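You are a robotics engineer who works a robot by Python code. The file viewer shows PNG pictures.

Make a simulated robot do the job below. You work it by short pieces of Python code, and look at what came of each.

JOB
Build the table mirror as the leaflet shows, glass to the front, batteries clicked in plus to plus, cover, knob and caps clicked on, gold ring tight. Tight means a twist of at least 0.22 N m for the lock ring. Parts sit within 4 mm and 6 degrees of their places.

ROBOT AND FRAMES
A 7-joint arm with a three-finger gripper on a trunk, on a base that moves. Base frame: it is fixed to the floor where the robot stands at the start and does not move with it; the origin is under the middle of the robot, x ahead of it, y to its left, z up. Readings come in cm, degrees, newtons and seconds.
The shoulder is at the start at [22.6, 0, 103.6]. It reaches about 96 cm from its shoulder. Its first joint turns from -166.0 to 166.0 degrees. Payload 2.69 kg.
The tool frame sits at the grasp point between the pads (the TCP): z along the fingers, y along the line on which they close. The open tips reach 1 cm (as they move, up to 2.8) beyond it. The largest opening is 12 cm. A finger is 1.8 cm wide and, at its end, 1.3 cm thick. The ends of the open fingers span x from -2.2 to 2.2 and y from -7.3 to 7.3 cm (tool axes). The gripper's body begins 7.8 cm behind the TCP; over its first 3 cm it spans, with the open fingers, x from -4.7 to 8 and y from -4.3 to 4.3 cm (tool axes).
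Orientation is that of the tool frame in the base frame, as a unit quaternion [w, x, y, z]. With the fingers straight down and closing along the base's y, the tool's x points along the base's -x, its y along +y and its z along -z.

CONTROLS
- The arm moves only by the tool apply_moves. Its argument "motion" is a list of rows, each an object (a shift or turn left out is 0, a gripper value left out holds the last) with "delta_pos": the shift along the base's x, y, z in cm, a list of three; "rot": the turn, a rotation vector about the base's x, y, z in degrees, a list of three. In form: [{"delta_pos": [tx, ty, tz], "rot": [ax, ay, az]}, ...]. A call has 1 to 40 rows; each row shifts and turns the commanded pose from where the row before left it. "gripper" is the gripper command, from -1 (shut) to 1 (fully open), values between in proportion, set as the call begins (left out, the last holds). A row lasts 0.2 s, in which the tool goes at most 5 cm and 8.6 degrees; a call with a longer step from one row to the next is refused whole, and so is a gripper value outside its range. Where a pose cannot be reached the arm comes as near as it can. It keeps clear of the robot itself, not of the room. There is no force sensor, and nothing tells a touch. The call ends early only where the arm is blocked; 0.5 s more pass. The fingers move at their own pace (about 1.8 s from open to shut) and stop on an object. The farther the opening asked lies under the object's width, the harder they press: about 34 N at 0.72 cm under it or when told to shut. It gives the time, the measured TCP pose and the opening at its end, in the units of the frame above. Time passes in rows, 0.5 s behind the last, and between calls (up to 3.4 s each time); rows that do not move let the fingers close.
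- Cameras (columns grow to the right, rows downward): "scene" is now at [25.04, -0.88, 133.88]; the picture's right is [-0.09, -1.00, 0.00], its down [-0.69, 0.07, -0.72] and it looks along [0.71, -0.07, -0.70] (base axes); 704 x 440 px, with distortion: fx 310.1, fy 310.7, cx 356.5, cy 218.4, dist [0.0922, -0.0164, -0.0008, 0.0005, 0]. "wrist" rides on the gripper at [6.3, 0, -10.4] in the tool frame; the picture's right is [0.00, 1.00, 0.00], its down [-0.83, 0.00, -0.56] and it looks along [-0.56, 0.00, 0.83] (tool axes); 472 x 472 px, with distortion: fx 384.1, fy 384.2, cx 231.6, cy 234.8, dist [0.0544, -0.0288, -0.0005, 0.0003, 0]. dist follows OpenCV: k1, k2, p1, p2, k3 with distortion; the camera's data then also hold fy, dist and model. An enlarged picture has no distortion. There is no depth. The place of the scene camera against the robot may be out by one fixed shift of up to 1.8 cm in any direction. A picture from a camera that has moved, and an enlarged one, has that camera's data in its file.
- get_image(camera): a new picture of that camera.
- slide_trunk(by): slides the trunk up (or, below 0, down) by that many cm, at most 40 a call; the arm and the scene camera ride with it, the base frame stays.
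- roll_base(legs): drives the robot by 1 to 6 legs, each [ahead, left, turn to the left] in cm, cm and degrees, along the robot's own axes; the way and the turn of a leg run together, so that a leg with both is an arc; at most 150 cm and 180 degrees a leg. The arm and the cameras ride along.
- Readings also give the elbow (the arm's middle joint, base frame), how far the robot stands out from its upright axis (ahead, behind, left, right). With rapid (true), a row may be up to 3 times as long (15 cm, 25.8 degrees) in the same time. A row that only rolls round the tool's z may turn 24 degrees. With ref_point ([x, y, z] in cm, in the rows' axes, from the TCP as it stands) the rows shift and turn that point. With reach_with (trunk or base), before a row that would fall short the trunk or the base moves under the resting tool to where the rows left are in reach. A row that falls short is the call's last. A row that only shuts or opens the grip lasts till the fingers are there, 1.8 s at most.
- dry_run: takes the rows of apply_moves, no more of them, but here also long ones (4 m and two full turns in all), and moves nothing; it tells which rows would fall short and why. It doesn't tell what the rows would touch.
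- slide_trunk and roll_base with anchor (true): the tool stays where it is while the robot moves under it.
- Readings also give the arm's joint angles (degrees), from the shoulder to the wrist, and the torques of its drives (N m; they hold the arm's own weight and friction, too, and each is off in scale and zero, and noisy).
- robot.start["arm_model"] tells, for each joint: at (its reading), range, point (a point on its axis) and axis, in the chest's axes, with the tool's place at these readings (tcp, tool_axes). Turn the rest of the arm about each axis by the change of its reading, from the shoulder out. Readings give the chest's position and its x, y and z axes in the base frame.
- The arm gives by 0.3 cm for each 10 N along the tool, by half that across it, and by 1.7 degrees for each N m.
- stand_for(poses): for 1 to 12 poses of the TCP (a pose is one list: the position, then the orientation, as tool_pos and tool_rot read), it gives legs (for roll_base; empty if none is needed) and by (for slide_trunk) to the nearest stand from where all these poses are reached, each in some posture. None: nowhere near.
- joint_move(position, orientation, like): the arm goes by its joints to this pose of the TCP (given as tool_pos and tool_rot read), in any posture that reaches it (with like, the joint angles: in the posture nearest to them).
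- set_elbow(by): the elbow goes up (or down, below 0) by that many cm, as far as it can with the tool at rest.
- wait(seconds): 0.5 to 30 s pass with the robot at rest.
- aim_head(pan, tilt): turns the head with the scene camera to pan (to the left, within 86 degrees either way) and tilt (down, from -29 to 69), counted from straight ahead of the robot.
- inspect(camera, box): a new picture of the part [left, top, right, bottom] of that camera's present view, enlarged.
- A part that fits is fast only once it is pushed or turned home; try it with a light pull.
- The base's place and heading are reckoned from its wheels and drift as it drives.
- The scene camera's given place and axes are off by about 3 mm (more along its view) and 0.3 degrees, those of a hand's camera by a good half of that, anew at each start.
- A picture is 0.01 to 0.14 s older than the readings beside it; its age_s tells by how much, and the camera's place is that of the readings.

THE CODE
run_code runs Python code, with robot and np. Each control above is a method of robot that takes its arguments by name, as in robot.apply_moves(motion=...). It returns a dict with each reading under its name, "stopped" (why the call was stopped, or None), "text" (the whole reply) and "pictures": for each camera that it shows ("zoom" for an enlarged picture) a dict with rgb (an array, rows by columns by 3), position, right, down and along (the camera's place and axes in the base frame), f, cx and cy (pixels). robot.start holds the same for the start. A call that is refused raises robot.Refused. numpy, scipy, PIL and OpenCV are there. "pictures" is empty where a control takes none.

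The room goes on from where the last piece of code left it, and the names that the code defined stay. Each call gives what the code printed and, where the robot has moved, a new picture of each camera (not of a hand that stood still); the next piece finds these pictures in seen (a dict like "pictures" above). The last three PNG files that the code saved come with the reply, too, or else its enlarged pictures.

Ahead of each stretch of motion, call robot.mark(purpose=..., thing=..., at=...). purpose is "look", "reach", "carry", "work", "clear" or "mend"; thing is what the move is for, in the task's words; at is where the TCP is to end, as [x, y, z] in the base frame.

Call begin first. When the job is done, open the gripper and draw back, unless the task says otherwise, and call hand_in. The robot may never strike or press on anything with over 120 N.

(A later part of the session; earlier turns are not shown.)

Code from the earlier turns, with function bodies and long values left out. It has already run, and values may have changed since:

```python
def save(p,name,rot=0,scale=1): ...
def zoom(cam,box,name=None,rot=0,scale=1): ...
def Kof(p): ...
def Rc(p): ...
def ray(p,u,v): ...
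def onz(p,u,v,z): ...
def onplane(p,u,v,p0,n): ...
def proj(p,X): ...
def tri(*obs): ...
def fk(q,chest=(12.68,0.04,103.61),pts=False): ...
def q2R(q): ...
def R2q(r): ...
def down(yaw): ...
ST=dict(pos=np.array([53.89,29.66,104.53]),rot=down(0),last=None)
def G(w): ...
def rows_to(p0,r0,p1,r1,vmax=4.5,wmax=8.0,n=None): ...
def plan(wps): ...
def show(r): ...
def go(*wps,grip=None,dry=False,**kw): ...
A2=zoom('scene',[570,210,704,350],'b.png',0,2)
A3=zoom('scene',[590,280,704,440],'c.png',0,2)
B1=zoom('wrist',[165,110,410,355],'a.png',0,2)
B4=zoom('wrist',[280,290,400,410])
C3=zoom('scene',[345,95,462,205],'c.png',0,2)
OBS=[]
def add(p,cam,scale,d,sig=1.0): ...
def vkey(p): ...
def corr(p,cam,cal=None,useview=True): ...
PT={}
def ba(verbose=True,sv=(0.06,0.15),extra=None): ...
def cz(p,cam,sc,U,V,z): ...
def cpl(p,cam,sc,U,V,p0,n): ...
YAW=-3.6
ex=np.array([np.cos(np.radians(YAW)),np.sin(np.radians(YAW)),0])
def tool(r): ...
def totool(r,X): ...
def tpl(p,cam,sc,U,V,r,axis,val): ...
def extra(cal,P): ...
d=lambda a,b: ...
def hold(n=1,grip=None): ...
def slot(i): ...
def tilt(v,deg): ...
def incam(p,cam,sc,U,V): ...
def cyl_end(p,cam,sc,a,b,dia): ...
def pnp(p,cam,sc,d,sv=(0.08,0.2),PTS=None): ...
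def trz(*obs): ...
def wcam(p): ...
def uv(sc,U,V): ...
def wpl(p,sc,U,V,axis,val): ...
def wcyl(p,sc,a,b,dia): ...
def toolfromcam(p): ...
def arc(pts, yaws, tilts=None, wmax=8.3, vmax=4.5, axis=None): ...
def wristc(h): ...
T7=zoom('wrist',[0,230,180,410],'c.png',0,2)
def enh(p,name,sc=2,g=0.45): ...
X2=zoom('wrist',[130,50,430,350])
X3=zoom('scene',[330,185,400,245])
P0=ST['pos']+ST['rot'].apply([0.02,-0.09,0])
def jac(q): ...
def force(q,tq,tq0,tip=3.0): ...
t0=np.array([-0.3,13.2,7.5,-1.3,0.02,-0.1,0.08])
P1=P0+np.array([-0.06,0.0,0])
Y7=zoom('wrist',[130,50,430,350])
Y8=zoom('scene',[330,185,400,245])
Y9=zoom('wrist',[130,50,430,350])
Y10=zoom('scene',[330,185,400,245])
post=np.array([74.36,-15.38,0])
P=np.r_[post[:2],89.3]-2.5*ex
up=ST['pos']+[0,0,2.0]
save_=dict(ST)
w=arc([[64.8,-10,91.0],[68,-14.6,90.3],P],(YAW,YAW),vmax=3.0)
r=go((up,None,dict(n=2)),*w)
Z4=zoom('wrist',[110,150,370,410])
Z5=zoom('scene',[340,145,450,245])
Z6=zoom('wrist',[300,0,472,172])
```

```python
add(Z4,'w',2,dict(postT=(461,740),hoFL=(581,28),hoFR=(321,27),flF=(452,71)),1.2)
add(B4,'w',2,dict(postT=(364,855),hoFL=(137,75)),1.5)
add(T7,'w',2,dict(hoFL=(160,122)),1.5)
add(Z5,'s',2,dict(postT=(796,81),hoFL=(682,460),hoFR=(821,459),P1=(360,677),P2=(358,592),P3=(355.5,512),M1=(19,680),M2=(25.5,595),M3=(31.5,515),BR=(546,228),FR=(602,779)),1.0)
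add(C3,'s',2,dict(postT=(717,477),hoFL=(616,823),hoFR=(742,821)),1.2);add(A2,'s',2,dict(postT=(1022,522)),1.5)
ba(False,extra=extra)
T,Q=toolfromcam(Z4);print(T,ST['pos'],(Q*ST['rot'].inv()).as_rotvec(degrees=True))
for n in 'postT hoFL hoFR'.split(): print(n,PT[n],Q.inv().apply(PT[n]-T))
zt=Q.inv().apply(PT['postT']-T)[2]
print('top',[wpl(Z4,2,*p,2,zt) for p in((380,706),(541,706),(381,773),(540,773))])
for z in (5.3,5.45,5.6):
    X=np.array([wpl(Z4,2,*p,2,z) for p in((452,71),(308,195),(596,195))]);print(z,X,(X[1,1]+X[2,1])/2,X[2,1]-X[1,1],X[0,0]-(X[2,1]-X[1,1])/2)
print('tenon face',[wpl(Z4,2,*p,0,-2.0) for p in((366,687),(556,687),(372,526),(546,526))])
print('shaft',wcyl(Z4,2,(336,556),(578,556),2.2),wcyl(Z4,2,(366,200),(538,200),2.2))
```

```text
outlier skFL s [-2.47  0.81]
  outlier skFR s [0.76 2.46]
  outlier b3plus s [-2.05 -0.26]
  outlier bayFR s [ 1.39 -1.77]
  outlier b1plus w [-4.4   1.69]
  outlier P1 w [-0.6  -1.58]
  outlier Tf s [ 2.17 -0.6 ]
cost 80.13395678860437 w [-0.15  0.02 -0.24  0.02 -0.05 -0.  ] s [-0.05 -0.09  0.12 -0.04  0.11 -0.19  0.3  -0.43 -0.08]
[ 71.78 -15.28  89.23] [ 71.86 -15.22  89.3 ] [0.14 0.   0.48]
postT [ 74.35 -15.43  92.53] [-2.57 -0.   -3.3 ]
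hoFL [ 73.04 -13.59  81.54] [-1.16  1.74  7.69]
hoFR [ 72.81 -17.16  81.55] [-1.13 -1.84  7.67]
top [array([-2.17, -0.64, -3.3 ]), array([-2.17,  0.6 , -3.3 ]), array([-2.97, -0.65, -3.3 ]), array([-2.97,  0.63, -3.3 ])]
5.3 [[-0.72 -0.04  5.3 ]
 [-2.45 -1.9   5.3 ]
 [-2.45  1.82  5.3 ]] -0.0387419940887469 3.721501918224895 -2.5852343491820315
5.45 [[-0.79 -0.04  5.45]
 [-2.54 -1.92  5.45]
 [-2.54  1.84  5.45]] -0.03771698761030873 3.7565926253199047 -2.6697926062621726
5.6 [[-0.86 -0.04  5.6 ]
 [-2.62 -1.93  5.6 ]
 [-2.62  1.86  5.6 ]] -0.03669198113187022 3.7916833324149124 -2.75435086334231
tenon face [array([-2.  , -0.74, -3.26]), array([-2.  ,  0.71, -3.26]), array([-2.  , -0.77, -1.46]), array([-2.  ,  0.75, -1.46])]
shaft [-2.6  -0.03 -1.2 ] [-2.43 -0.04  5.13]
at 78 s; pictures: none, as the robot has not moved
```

```python
P=ST['pos']+ST['rot'].apply([-2.58,-0.02,0.3])
robot.mark(purpose='reach',thing='post',at=P.tolist())
r=go((P,None,dict(n=3)))
t0=np.array(r['joint torques'])
r=hold(1,grip=1.2)
print(force(r['joint angles'],r['joint torques'],t0))
Z8=zoom('wrist',[110,100,380,370]);enh(Z8,'a.png',2,0.7)
Z9=zoom('scene',[340,145,450,245]);enh(Z9,'b.png',2,0.7)
```

```text
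t 78.6 pos [74.57, -15.34, 88.96] err [ 0.13  0.06 -0.04] roterr [0.   0.11 0.16] grip 3.6 stopped None
  q [63.1, 96.5, -83.2, 92.3, -83.2, 96.5, -146.5] tq [0.33, 16.29, 8.55, 0.19, -0.03, -0.2, 0.07] elbow [41.88, -30.25, 107.91] chest [12.61, 0.12, 103.49]
t 79.5 pos [74.56, -15.34, 88.96] err [ 0.12  0.06 -0.04] roterr [0.   0.11 0.16] grip 2.16 stopped None
  q [63.1, 96.5, -83.3, 92.4, -83.2, 96.5, -146.5] tq [-0.14, 16.79, 8.27, 0.23, -0.07, -0.12, 0.03] elbow [41.88, -30.25, 107.91] chest [12.6, 0.12, 103.49]
[ 0.15  0.14 -0.31]
at 80 s; pictures: scene, wrist, a.png, b.png
```

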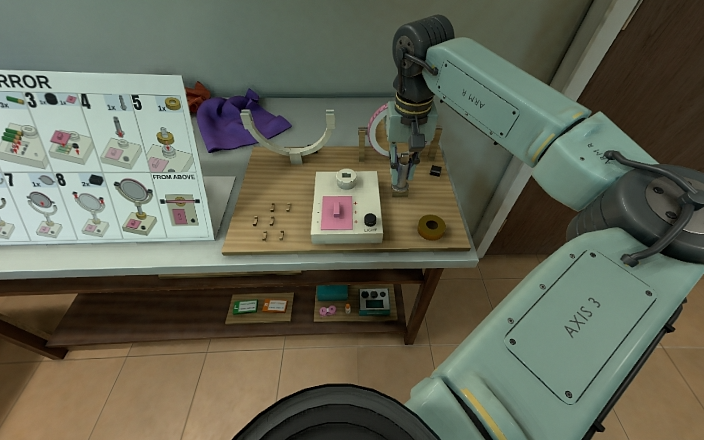

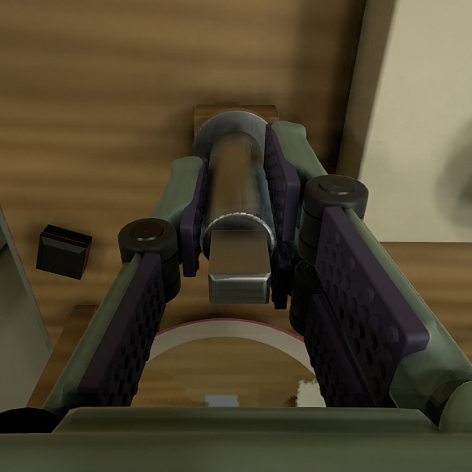

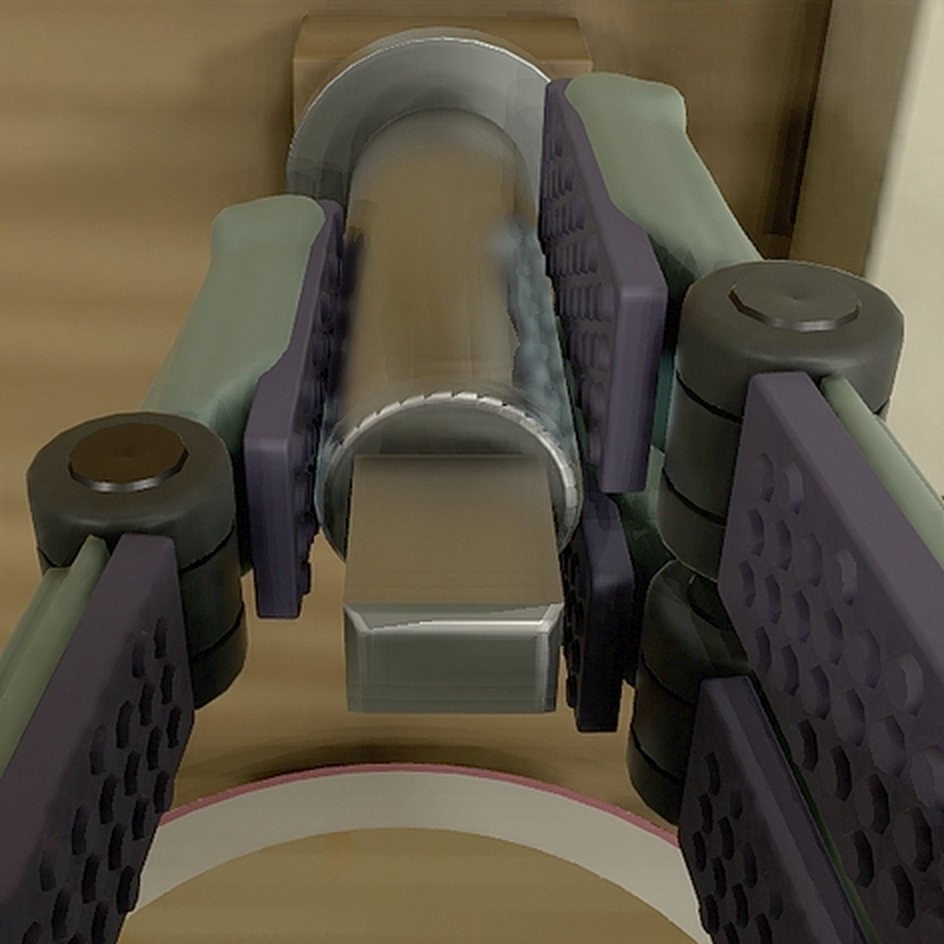

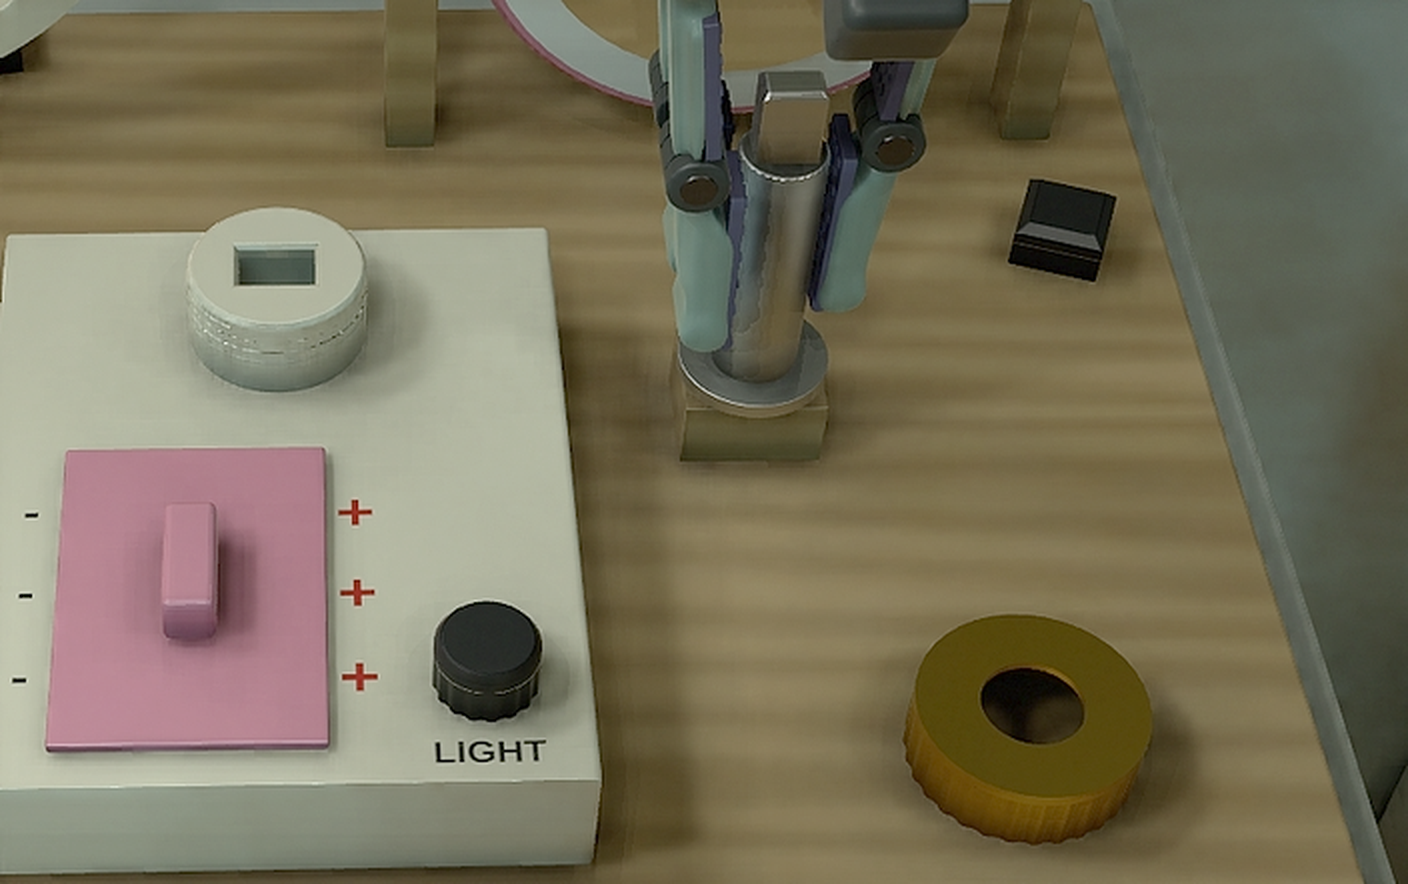

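```python
sock=np.mean([PT[k] for k in('skFL','skFR','skBL','skBR')],0);print(sock)
P=np.array([sock[0]+0.06,sock[1]+0.03,95.3])
up=ST['pos']+[0,0,3.0];save_=dict(ST);ST['pos']=up
w=arc([[74.5,-14.2,94.6],[74.8,-9,96.2],[75.1,-4.2,96.0],P],(YAW,YAW),vmax=2.8);ST.update(save_)
robot.mark(purpose='carry',thing='post',at=P.tolist())
r=go((up,None,dict(n=3)),*w)
H22=r;W22=seen['wrist']
AA1=zoom('wrist',[110,60,400,350]);enh(AA1,'a.png',2,0.8)
AA2=zoom('scene',[305,135,395,215]);enh(AA2,'b.png',2,0.8)
AA3=zoom('wrist',[150,0,400,160]);enh(AA3,'c.png',2,0.8)
```

```text
[75.1  -3.42 87.16]
t 81.7 pos [75.31, -3.3, 95.22] err [ 0.15  0.09 -0.08] roterr [-0.11  0.12  0.16] grip 2.16 stopped None
  q [51.2, 102.5, -79.7, 92.3, -77.0, 99.7, -133.2] tq [-0.59, 16.07, 9.08, -1.46, -0.04, -0.18, 0.03] elbow [47.3, -25.19, 112.16] chest [12.61, 0.12, 103.49]
at 82 s; pictures: scene, wrist, a.png, b.png, c.png
```

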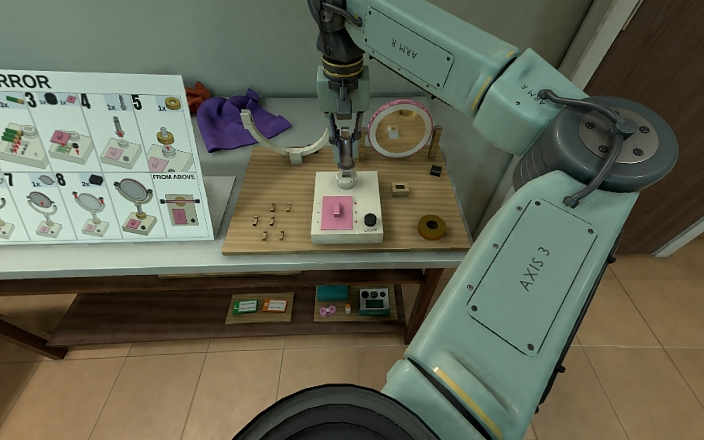

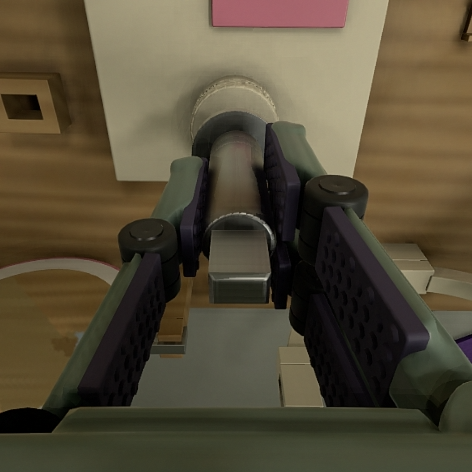

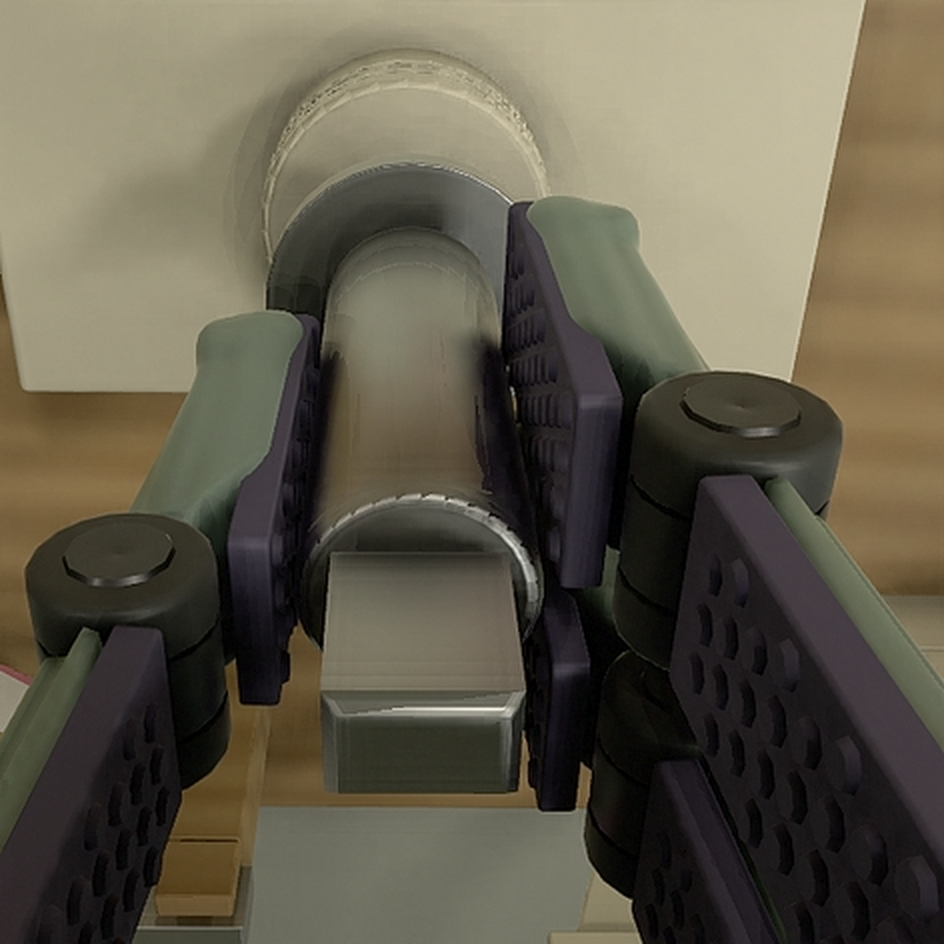

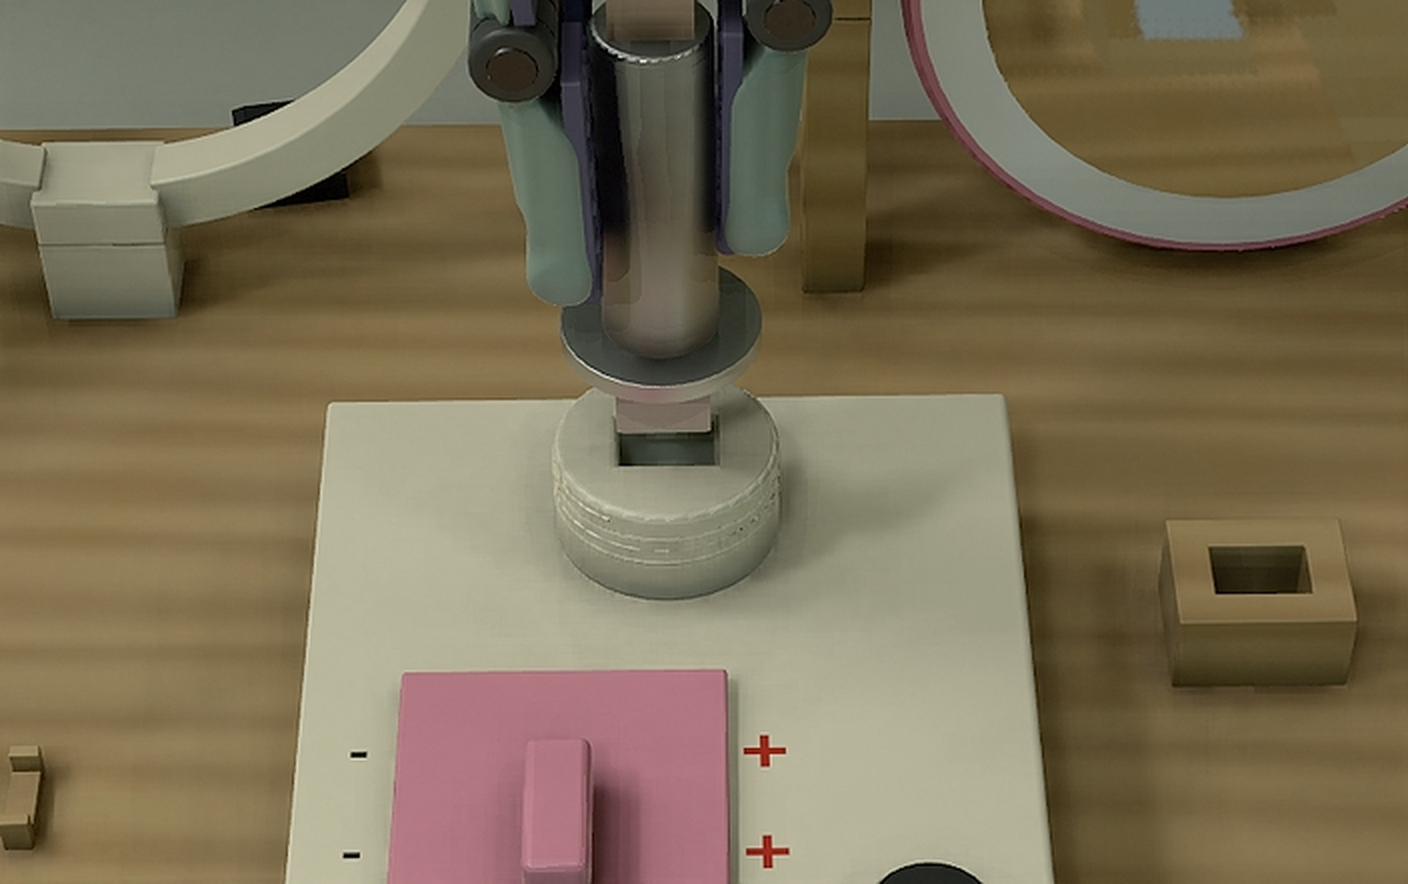

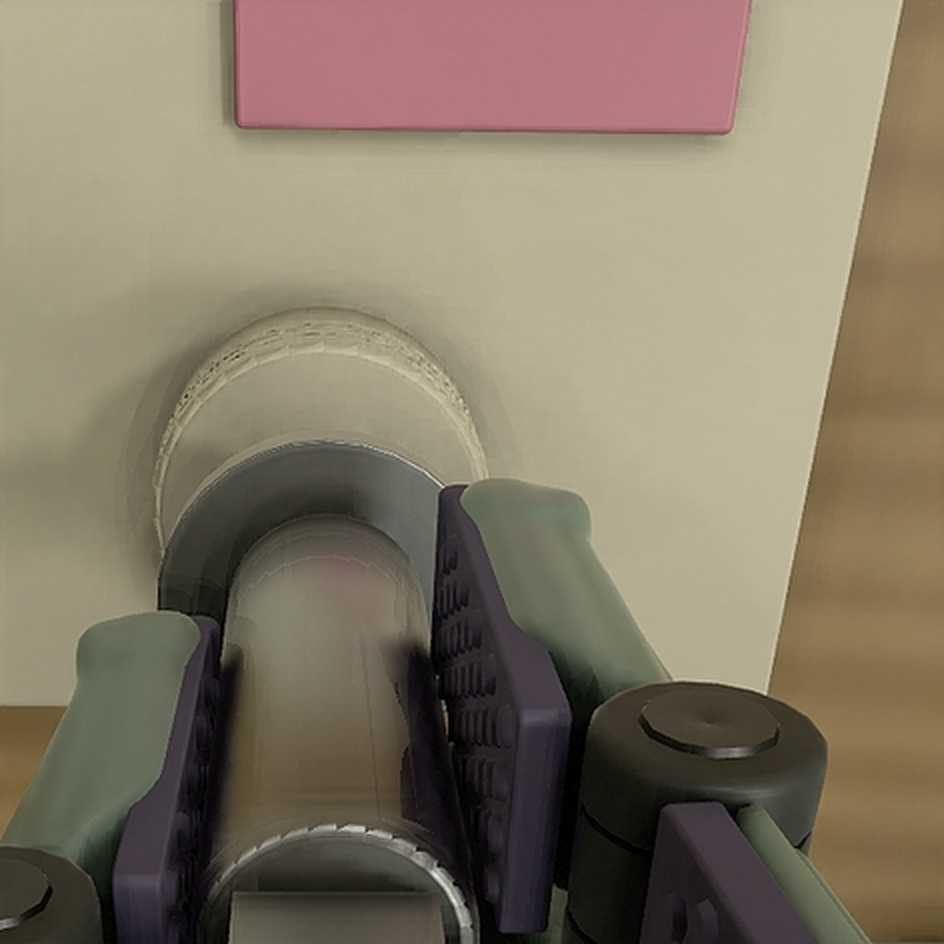

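```python
add(AA3,'w',2,dict(cBR=(236,128),cBL=(732,135)),1.0);add(AA1,'w',2,dict(BR=(21,391)),1.0)
add(X3,'s',2,dict(cBL=(80,163),cBR=(511,158)));add(X2,'w',2,dict(cBL=(903,725)),1.0)
add(AA2,'s',2,dict(cBL=(401,673),cBR=(727,670),BL=(328,403),BR=(1004,394),P3=(764.5,751),P2=(767.5,851),M3=(358.5,754),M2=(351,855),hoFL=(1173,686),hoFR=(1347,683)))
add(W22,'w',1,dict(hoFL=(59.5,73)),1.5)
ba(False,extra=extra)
def circ(X):
    X=np.array(X)[:,:2];A=np.c_[2*X,np.ones(len(X))];s=np.linalg.lstsq(A,(X**2).sum(1),rcond=None)[0];rr=np.sqrt(s[2]+s[0]**2+s[1]**2)
    return s[:2],rr,np.abs(np.linalg.norm(X-s[:2],axis=1)-rr).max()
T,Q=toolfromcam(AA1);print(T,ST['pos'],(Q*ST['rot'].inv()).as_rotvec(degrees=True))
sock=np.mean([PT[k] for k in('skFL','skFR','skBL','skBR')],0);st=Q.inv().apply(sock-T);print('socket',sock,st)
print('boss',circ([wpl(AA3,2,*p,2,st[2]) for p in((325,351),(240,371),(180,432),(162,500),(410,375),(460,430),(479,478))]))
for z in(4.9,5.0,5.1): print('flange',circ([wpl(AA3,2,*p,2,z) for p in((325,441),(240,462),(185,515),(161,600),(400,458),(441,487))]))
for z in(-3.7,-3.6,-3.5): print('top',np.mean([wpl(AA1,2,*p,2,z) for p in((339,714),(505,714),(339,791),(505,793))],0))
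a=wpl(AA1,2,330,552,2,-1.76);b=wpl(AA1,2,510,554,2,-1.76);print('post yaw',np.degrees(np.arctan2(a[0]-b[0],b[1]-a[1])))
a=wpl(AA3,2,250,129,2,10);b=wpl(AA3,2,720,135,2,10);print('base yaw',np.degrees(np.arctan2(a[0]-b[0],b[1]-a[1])))
print('scene tenon',[Q.inv().apply(cpl(AA2,'s',2,*p,T+Q.apply([0.62,0,0]),ex)-T) for p in((617,432),(711,431))],[Q.inv().apply(cz(AA2,'s',2,*p,sock[2])-T) for p in((616,467),(719,466))])
print('scene flange',[Q.inv().apply(cpl(AA2,'s',2,*p,T,ex)-T) for p in((561,326),(762,322))])
```

```text
outlier skFL s [-2.45  0.81]
  outlier skFR s [0.77 2.47]
  outlier b3plus s [-2.04 -0.29]
  outlier bayFR s [ 1.37 -1.74]
  outlier b1plus w [-4.36  1.72]
  outlier P1 w [-0.6  -1.62]
  outlier Tf s [ 2.16 -0.64]
  outlier hoFL w [208.49  22.66]
cost 396.2935544158786 w [-0.14  0.04 -0.25  0.01 -0.08  0.07] s [-0.04 -0.1   0.13 -0.07  0.17 -0.12  0.25 -0.38  0.  ]
[75.13 -3.41 95.12] [75.16 -3.39 95.3 ] [-0.16  0.07  0.48]
socket [75.09 -3.46 87.16] [ 0.03 -0.03  7.96]
boss (array([ 0.09, -0.02]), np.float64(2.0656715846898455), np.float64(0.01463450204958816))
flange (array([ 0.12, -0.01]), np.float64(1.8186073619175456), np.float64(0.006885590759347915))
flange (array([ 0.08, -0.01]), np.float64(1.830321055023688), np.float64(0.006929941012568497))
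flange (array([ 0.04, -0.01]), np.float64(1.8420347481298307), np.float64(0.006974291265788635))
top [ 0.11  0.02 -3.7 ]
top [ 0.02  0.03 -3.6 ]
top [-0.07  0.03 -3.5 ]
post yaw 0.8498123190867771
base yaw 0.7548475873689404
scene tenon [array([0.6 , 0.89, 7.19]), array([ 0.62, -0.92,  7.2 ])] [array([0.75, 0.93, 7.96]), array([ 0.78, -1.06,  7.96])]
scene flange [array([-0.02,  1.86,  5.06]), array([ 0.01, -1.92,  5.04])]
at 82 s; pictures: none, as the robot has not moved
```

```python
OBS[:]=[o for o in OBS if not(o[0]=='hoFL' and o[1] is W22)]
t0=np.array(H22['joint torques'])
P0=ST['pos']+ST['rot'].apply([0.0,-0.03,0])
robot.mark(purpose='carry',thing='post',at=(P0+[0,0,-2.6]).tolist())
r=go((P0+[0,0,-0.5],None),(P0+[0,0,-1.3],None,dict(n=4)),(P0+[0,0,-2.2],None,dict(n=3)))
print(force(r['joint angles'],r['joint torques'],t0,7))
AB2=zoom('scene',[305,135,395,215]);enh(AB2,'b.png',2,0.8)
```

```text
t 83.6 pos [75.4, -3.35, 93.06] err [ 0.24  0.07 -0.04] roterr [0.   0.11 0.16] grip 2.16 stopped None
  q [51.6, 100.9, -81.1, 93.7, -78.4, 98.1, -132.8] tq [0.41, 16.51, 8.63, -1.09, -0.02, -0.16, 0.08] elbow [47.32, -25.28, 110.86] chest [12.61, 0.12, 103.49]
[0.13 0.21 0.09]
at 84 s; pictures: scene, wrist, b.png
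```

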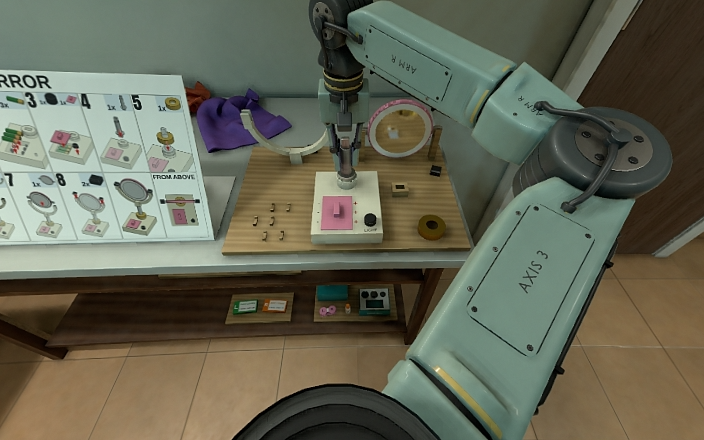

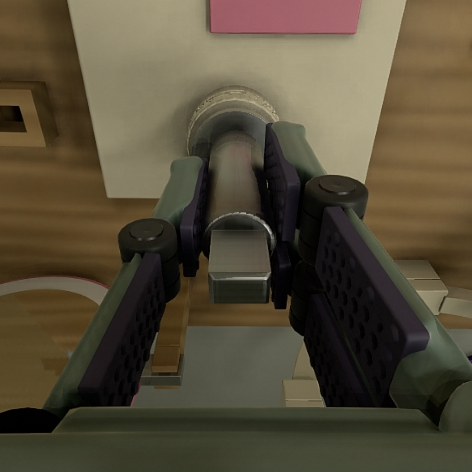

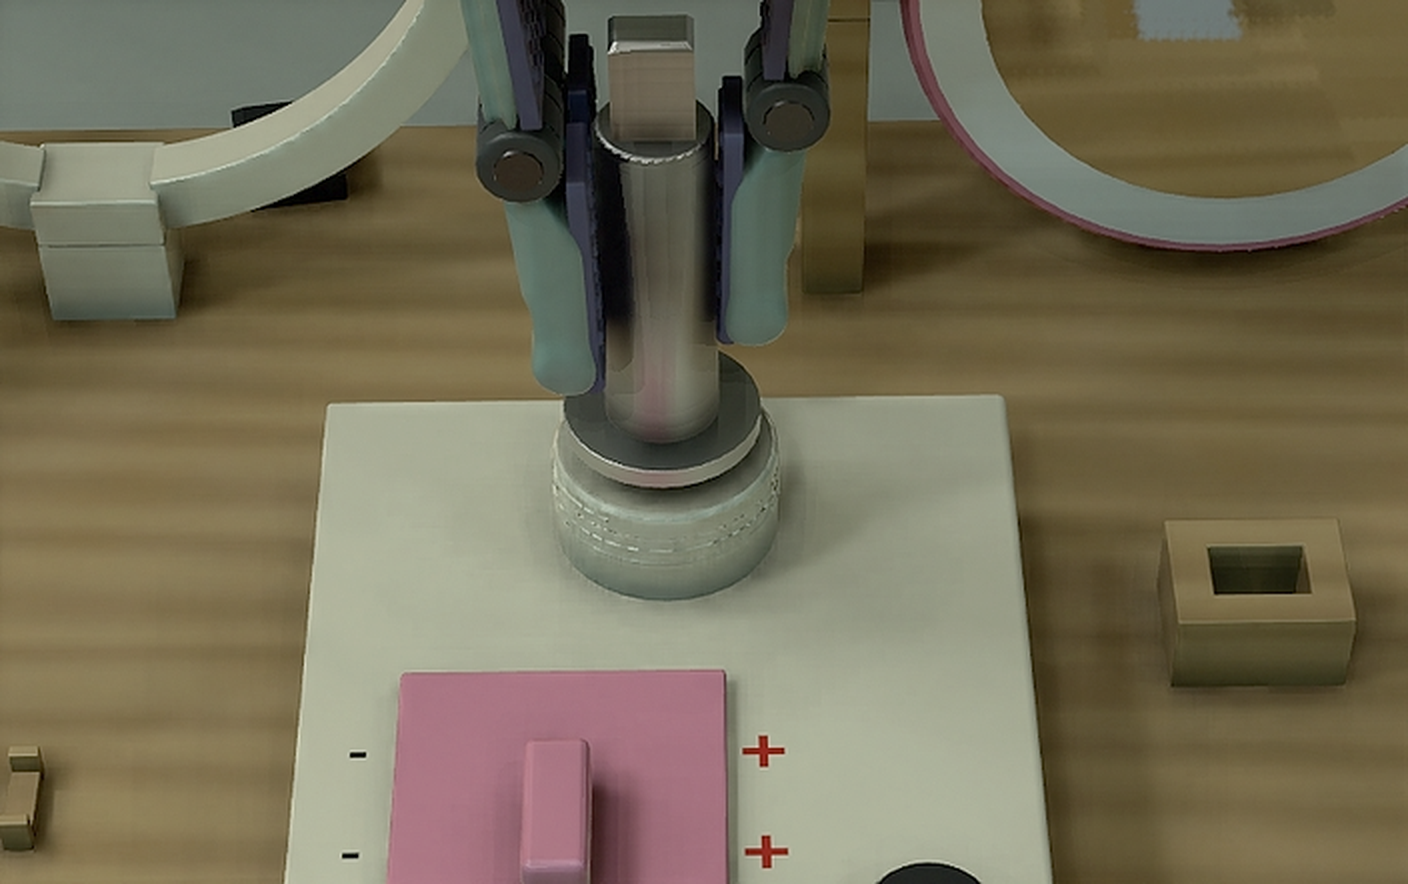

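```python
robot.mark(purpose='work',thing='post',at=(P0+[0,0,-2.6]).tolist())
r=go((P0+[0,0,-3.3],None,dict(n=4)))
print(force(r['joint angles'],r['joint torques'],t0,7))
AB3=zoom('scene',[305,135,395,215]);enh(AB3,'b.png',2,0.8)
AB4=zoom('wrist',[110,60,400,350]);enh(AB4,'a.png',2,0.8)
```

```text
t 84.6 pos [75.32, -3.46, 92.53] err [ 0.16 -0.04  0.53] roterr [-0.   -0.11  0.16] grip 2.16 stopped None
  q [51.7, 100.4, -81.5, 94.0, -78.9, 97.5, -132.8] tq [-0.18, 12.34, 4.19, -0.2, 0.09, -0.16, 0.03] elbow [47.23, -25.56, 110.6] chest [12.49, -0.0, 103.59]
[ 0.37 -0.16 11.68]
at 85 s; pictures: scene, wrist, b.png, a.png
```

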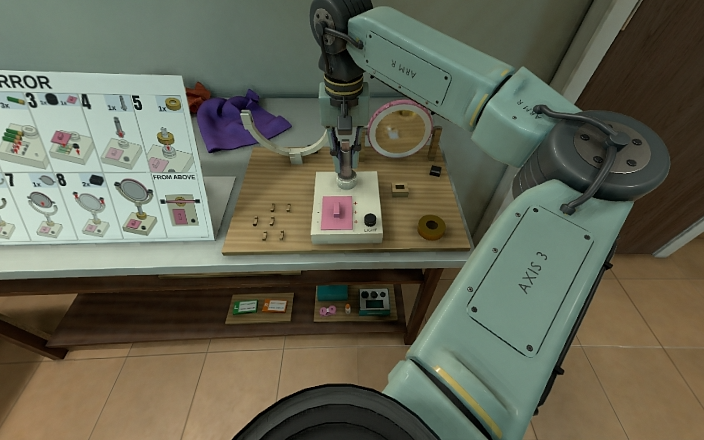

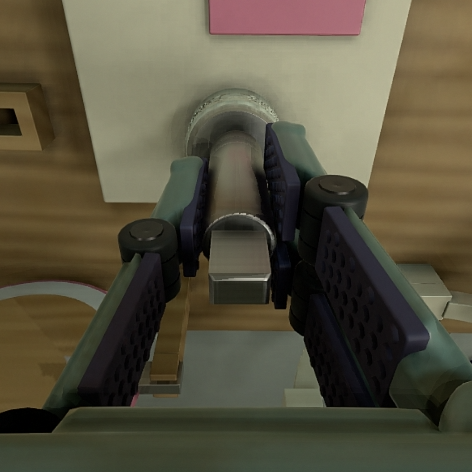

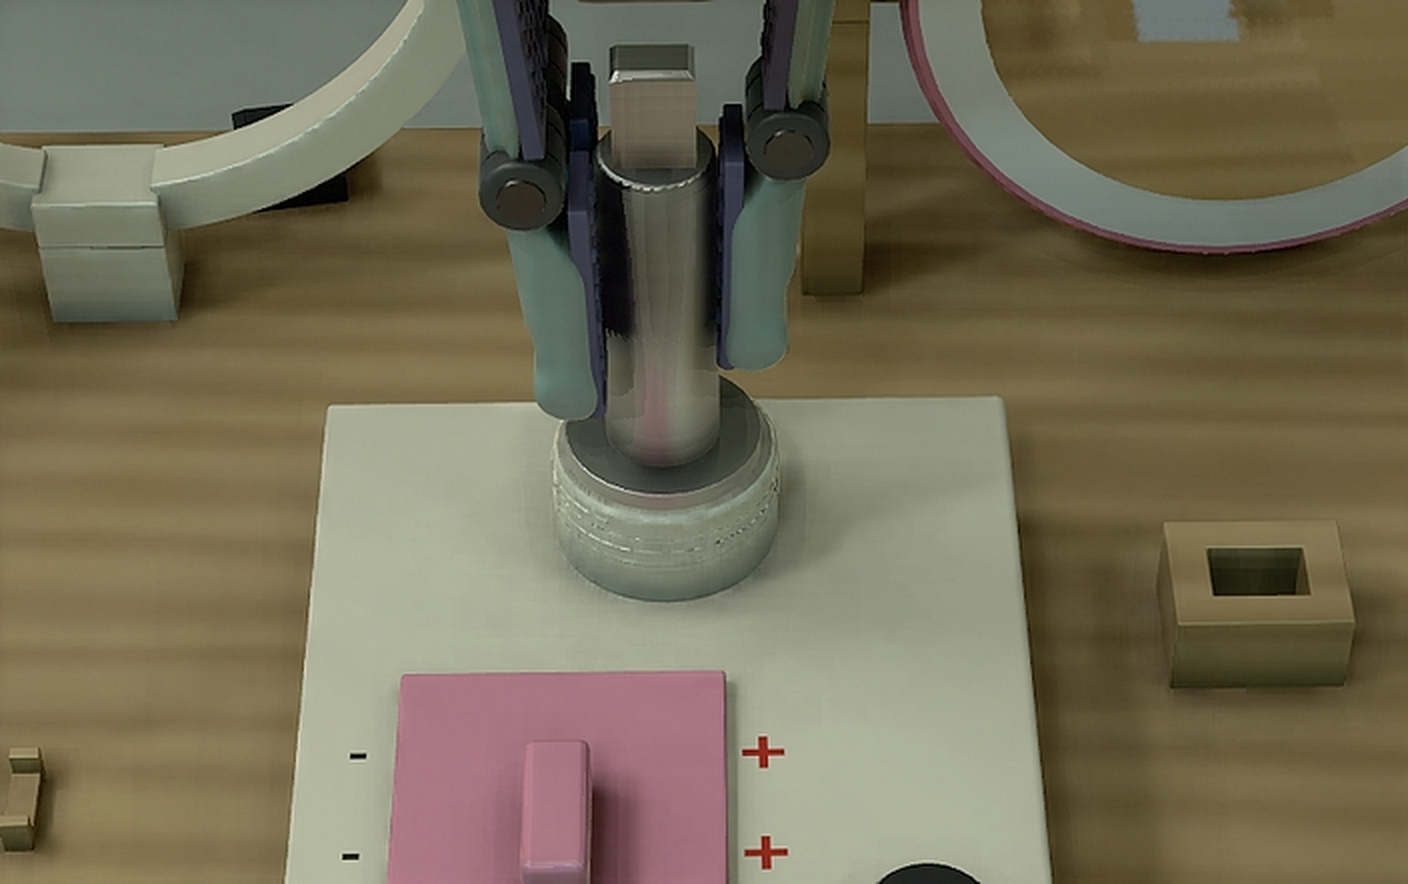

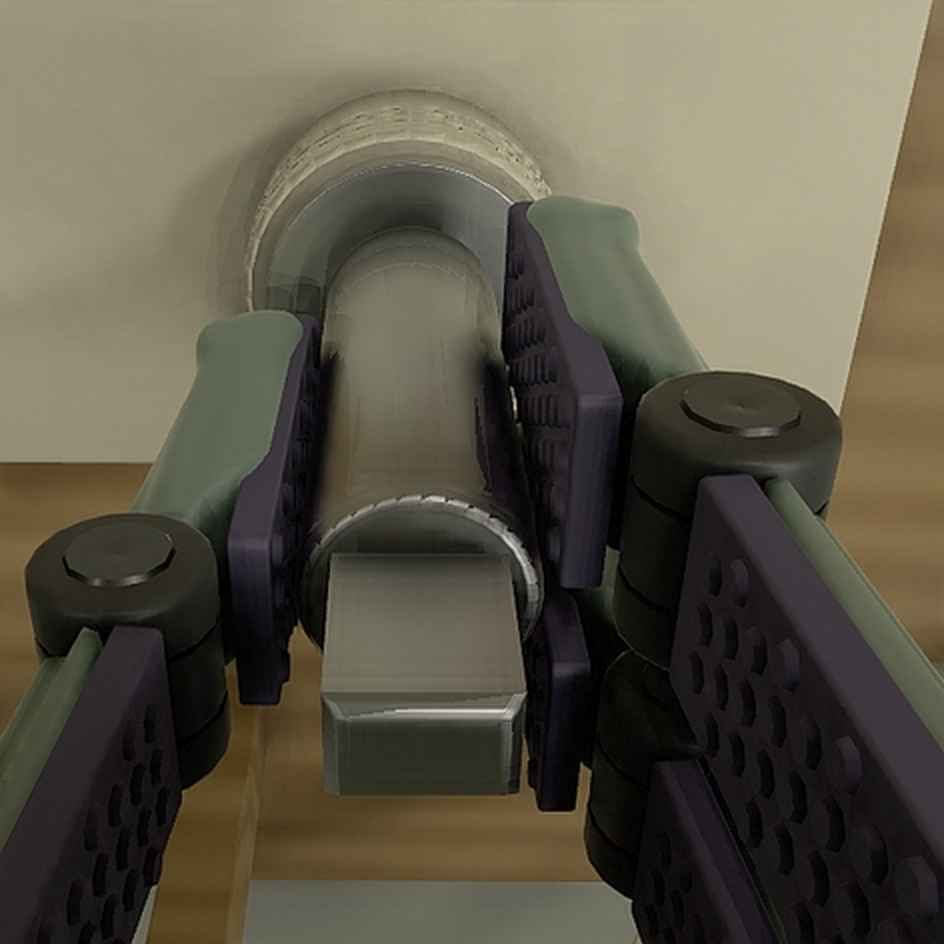

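```python
print('ring top centre',trz((Z5,'s',2,1033,706),(A3,'s',2,1054,679),(B1,'w',2,169,923)))
for z in(83.3,83.5): print(z,circ([cz(Z5,'s',2,*p,z) for p in((916,700),(1153,715),(1025,615),(1045,797),(950,640),(1120,655),(950,763),(1125,770))]),circ([cz(Z5,'s',2,*p,z) for p in((981,700),(1085,712),(1028,666),(1038,744))]))
print('foot',circ([cz(Z5,'s',2,*p,81.62) for p in((906,750),(940,805),(985,834),(1035,843),(1090,833),(1128,797))]))
robot.mark(purpose='clear',thing='post',at=(P0+[0,0,-2.7]).tolist())
r=go((P0+[0,0,-2.7],None),grip=7.2)
Qr=down(10)
Ph=np.array([63.15,-20.0,88.0])
back=ST['pos']-3.0*ex;save_=dict(ST);ST['pos']=back
w=arc([[68.5,-5,92.8],[64,-16,91.5],Ph],(YAW,10),vmax=4.0);ST.update(save_)
go((back,None),*w,([63.15,-20,84.6],None),dry=True)
```

```text
ring top centre (array([ 62.98, -20.06,  83.27]), array([0.05, 0.07, 0.03]))
83.3 (array([ 62.98, -20.03]), np.float64(2.6719920309325187), np.float64(0.11966556272900286)) (array([ 62.98, -20.02]), np.float64(1.1677101691135208), np.float64(0.016899273599674913))
83.5 (array([ 62.82, -19.96]), np.float64(2.6611982400817125), np.float64(0.11918216119173186)) (array([ 62.82, -19.94]), np.float64(1.1629930819354752), np.float64(0.016831007216347116))
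foot (array([ 62.93, -20.03]), np.float64(2.6684926591641593), np.float64(0.034705352434741155))
t 85.7 pos [75.32, -3.47, 92.51] err [ 0.16 -0.05 -0.09] roterr [ 0.11 -0.12  0.16] grip 7.22 stopped None
  q [51.8, 100.5, -81.5, 94.2, -78.9, 97.5, -132.7] tq [0.19, 16.02, 8.18, -0.91, 0.03, -0.18, 0.01] elbow [47.23, -25.56, 110.6] chest [12.57, 0.04, 103.57]
every row is in reach
at 86 s; pictures: scene, wrist
```

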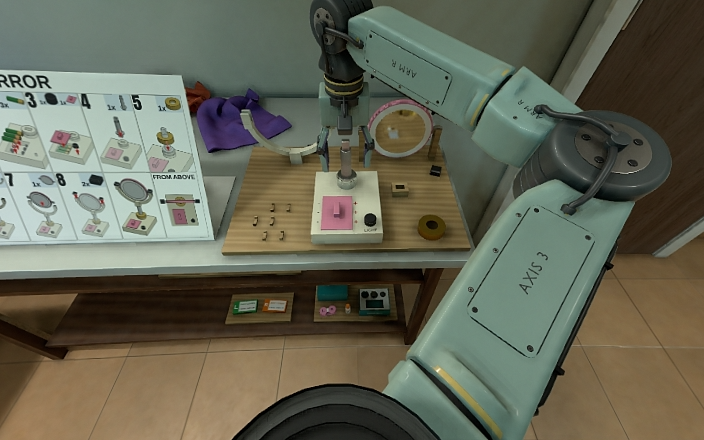

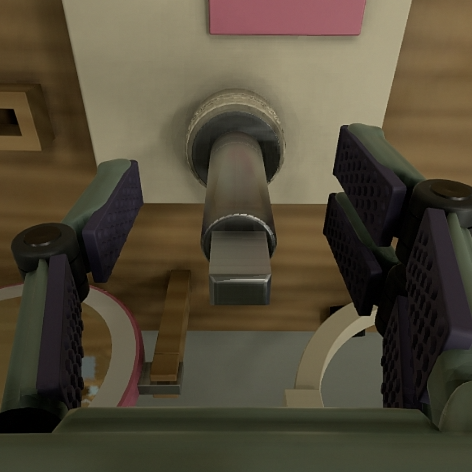

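```python
AC0=zoom('wrist',[140,70,340,320])
Ph=np.array([63.0,-20.05,87.6])
save_=dict(ST);ST['pos']=back
w=arc([[68.5,-5,92.8],[64,-16,91.3],Ph],(YAW,10),vmax=4.0);ST.update(save_)
robot.mark(purpose='reach',thing='gold ring',at=Ph.tolist())
r=go((back,None),*w)
H23=r
AC1=zoom('wrist',[90,20,390,320]);enh(AC1,'a.png',2,0.7)
AC2=zoom('scene',[380,175,470,255]);enh(AC2,'b.png',2,0.7)
AC3=zoom('scene',[305,125,395,205]);enh(AC3,'c.png',2,0.8)
```

```text
t 87.5 pos [63.03, -20.04, 87.45] err [ 0.03  0.01 -0.15] roterr [ 0.46  0.04 -0.02] grip 7.22 stopped None
  q [82.8, 92.5, -80.4, 112.5, -83.6, 97.7, -159.5] tq [-0.78, 14.2, 7.86, -0.16, 0.03, 0.02, 0.07] elbow [30.58, -34.96, 105.8] chest [12.57, 0.06, 103.58]
at 87 s; pictures: scene, wrist, a.png, b.png, c.png
```

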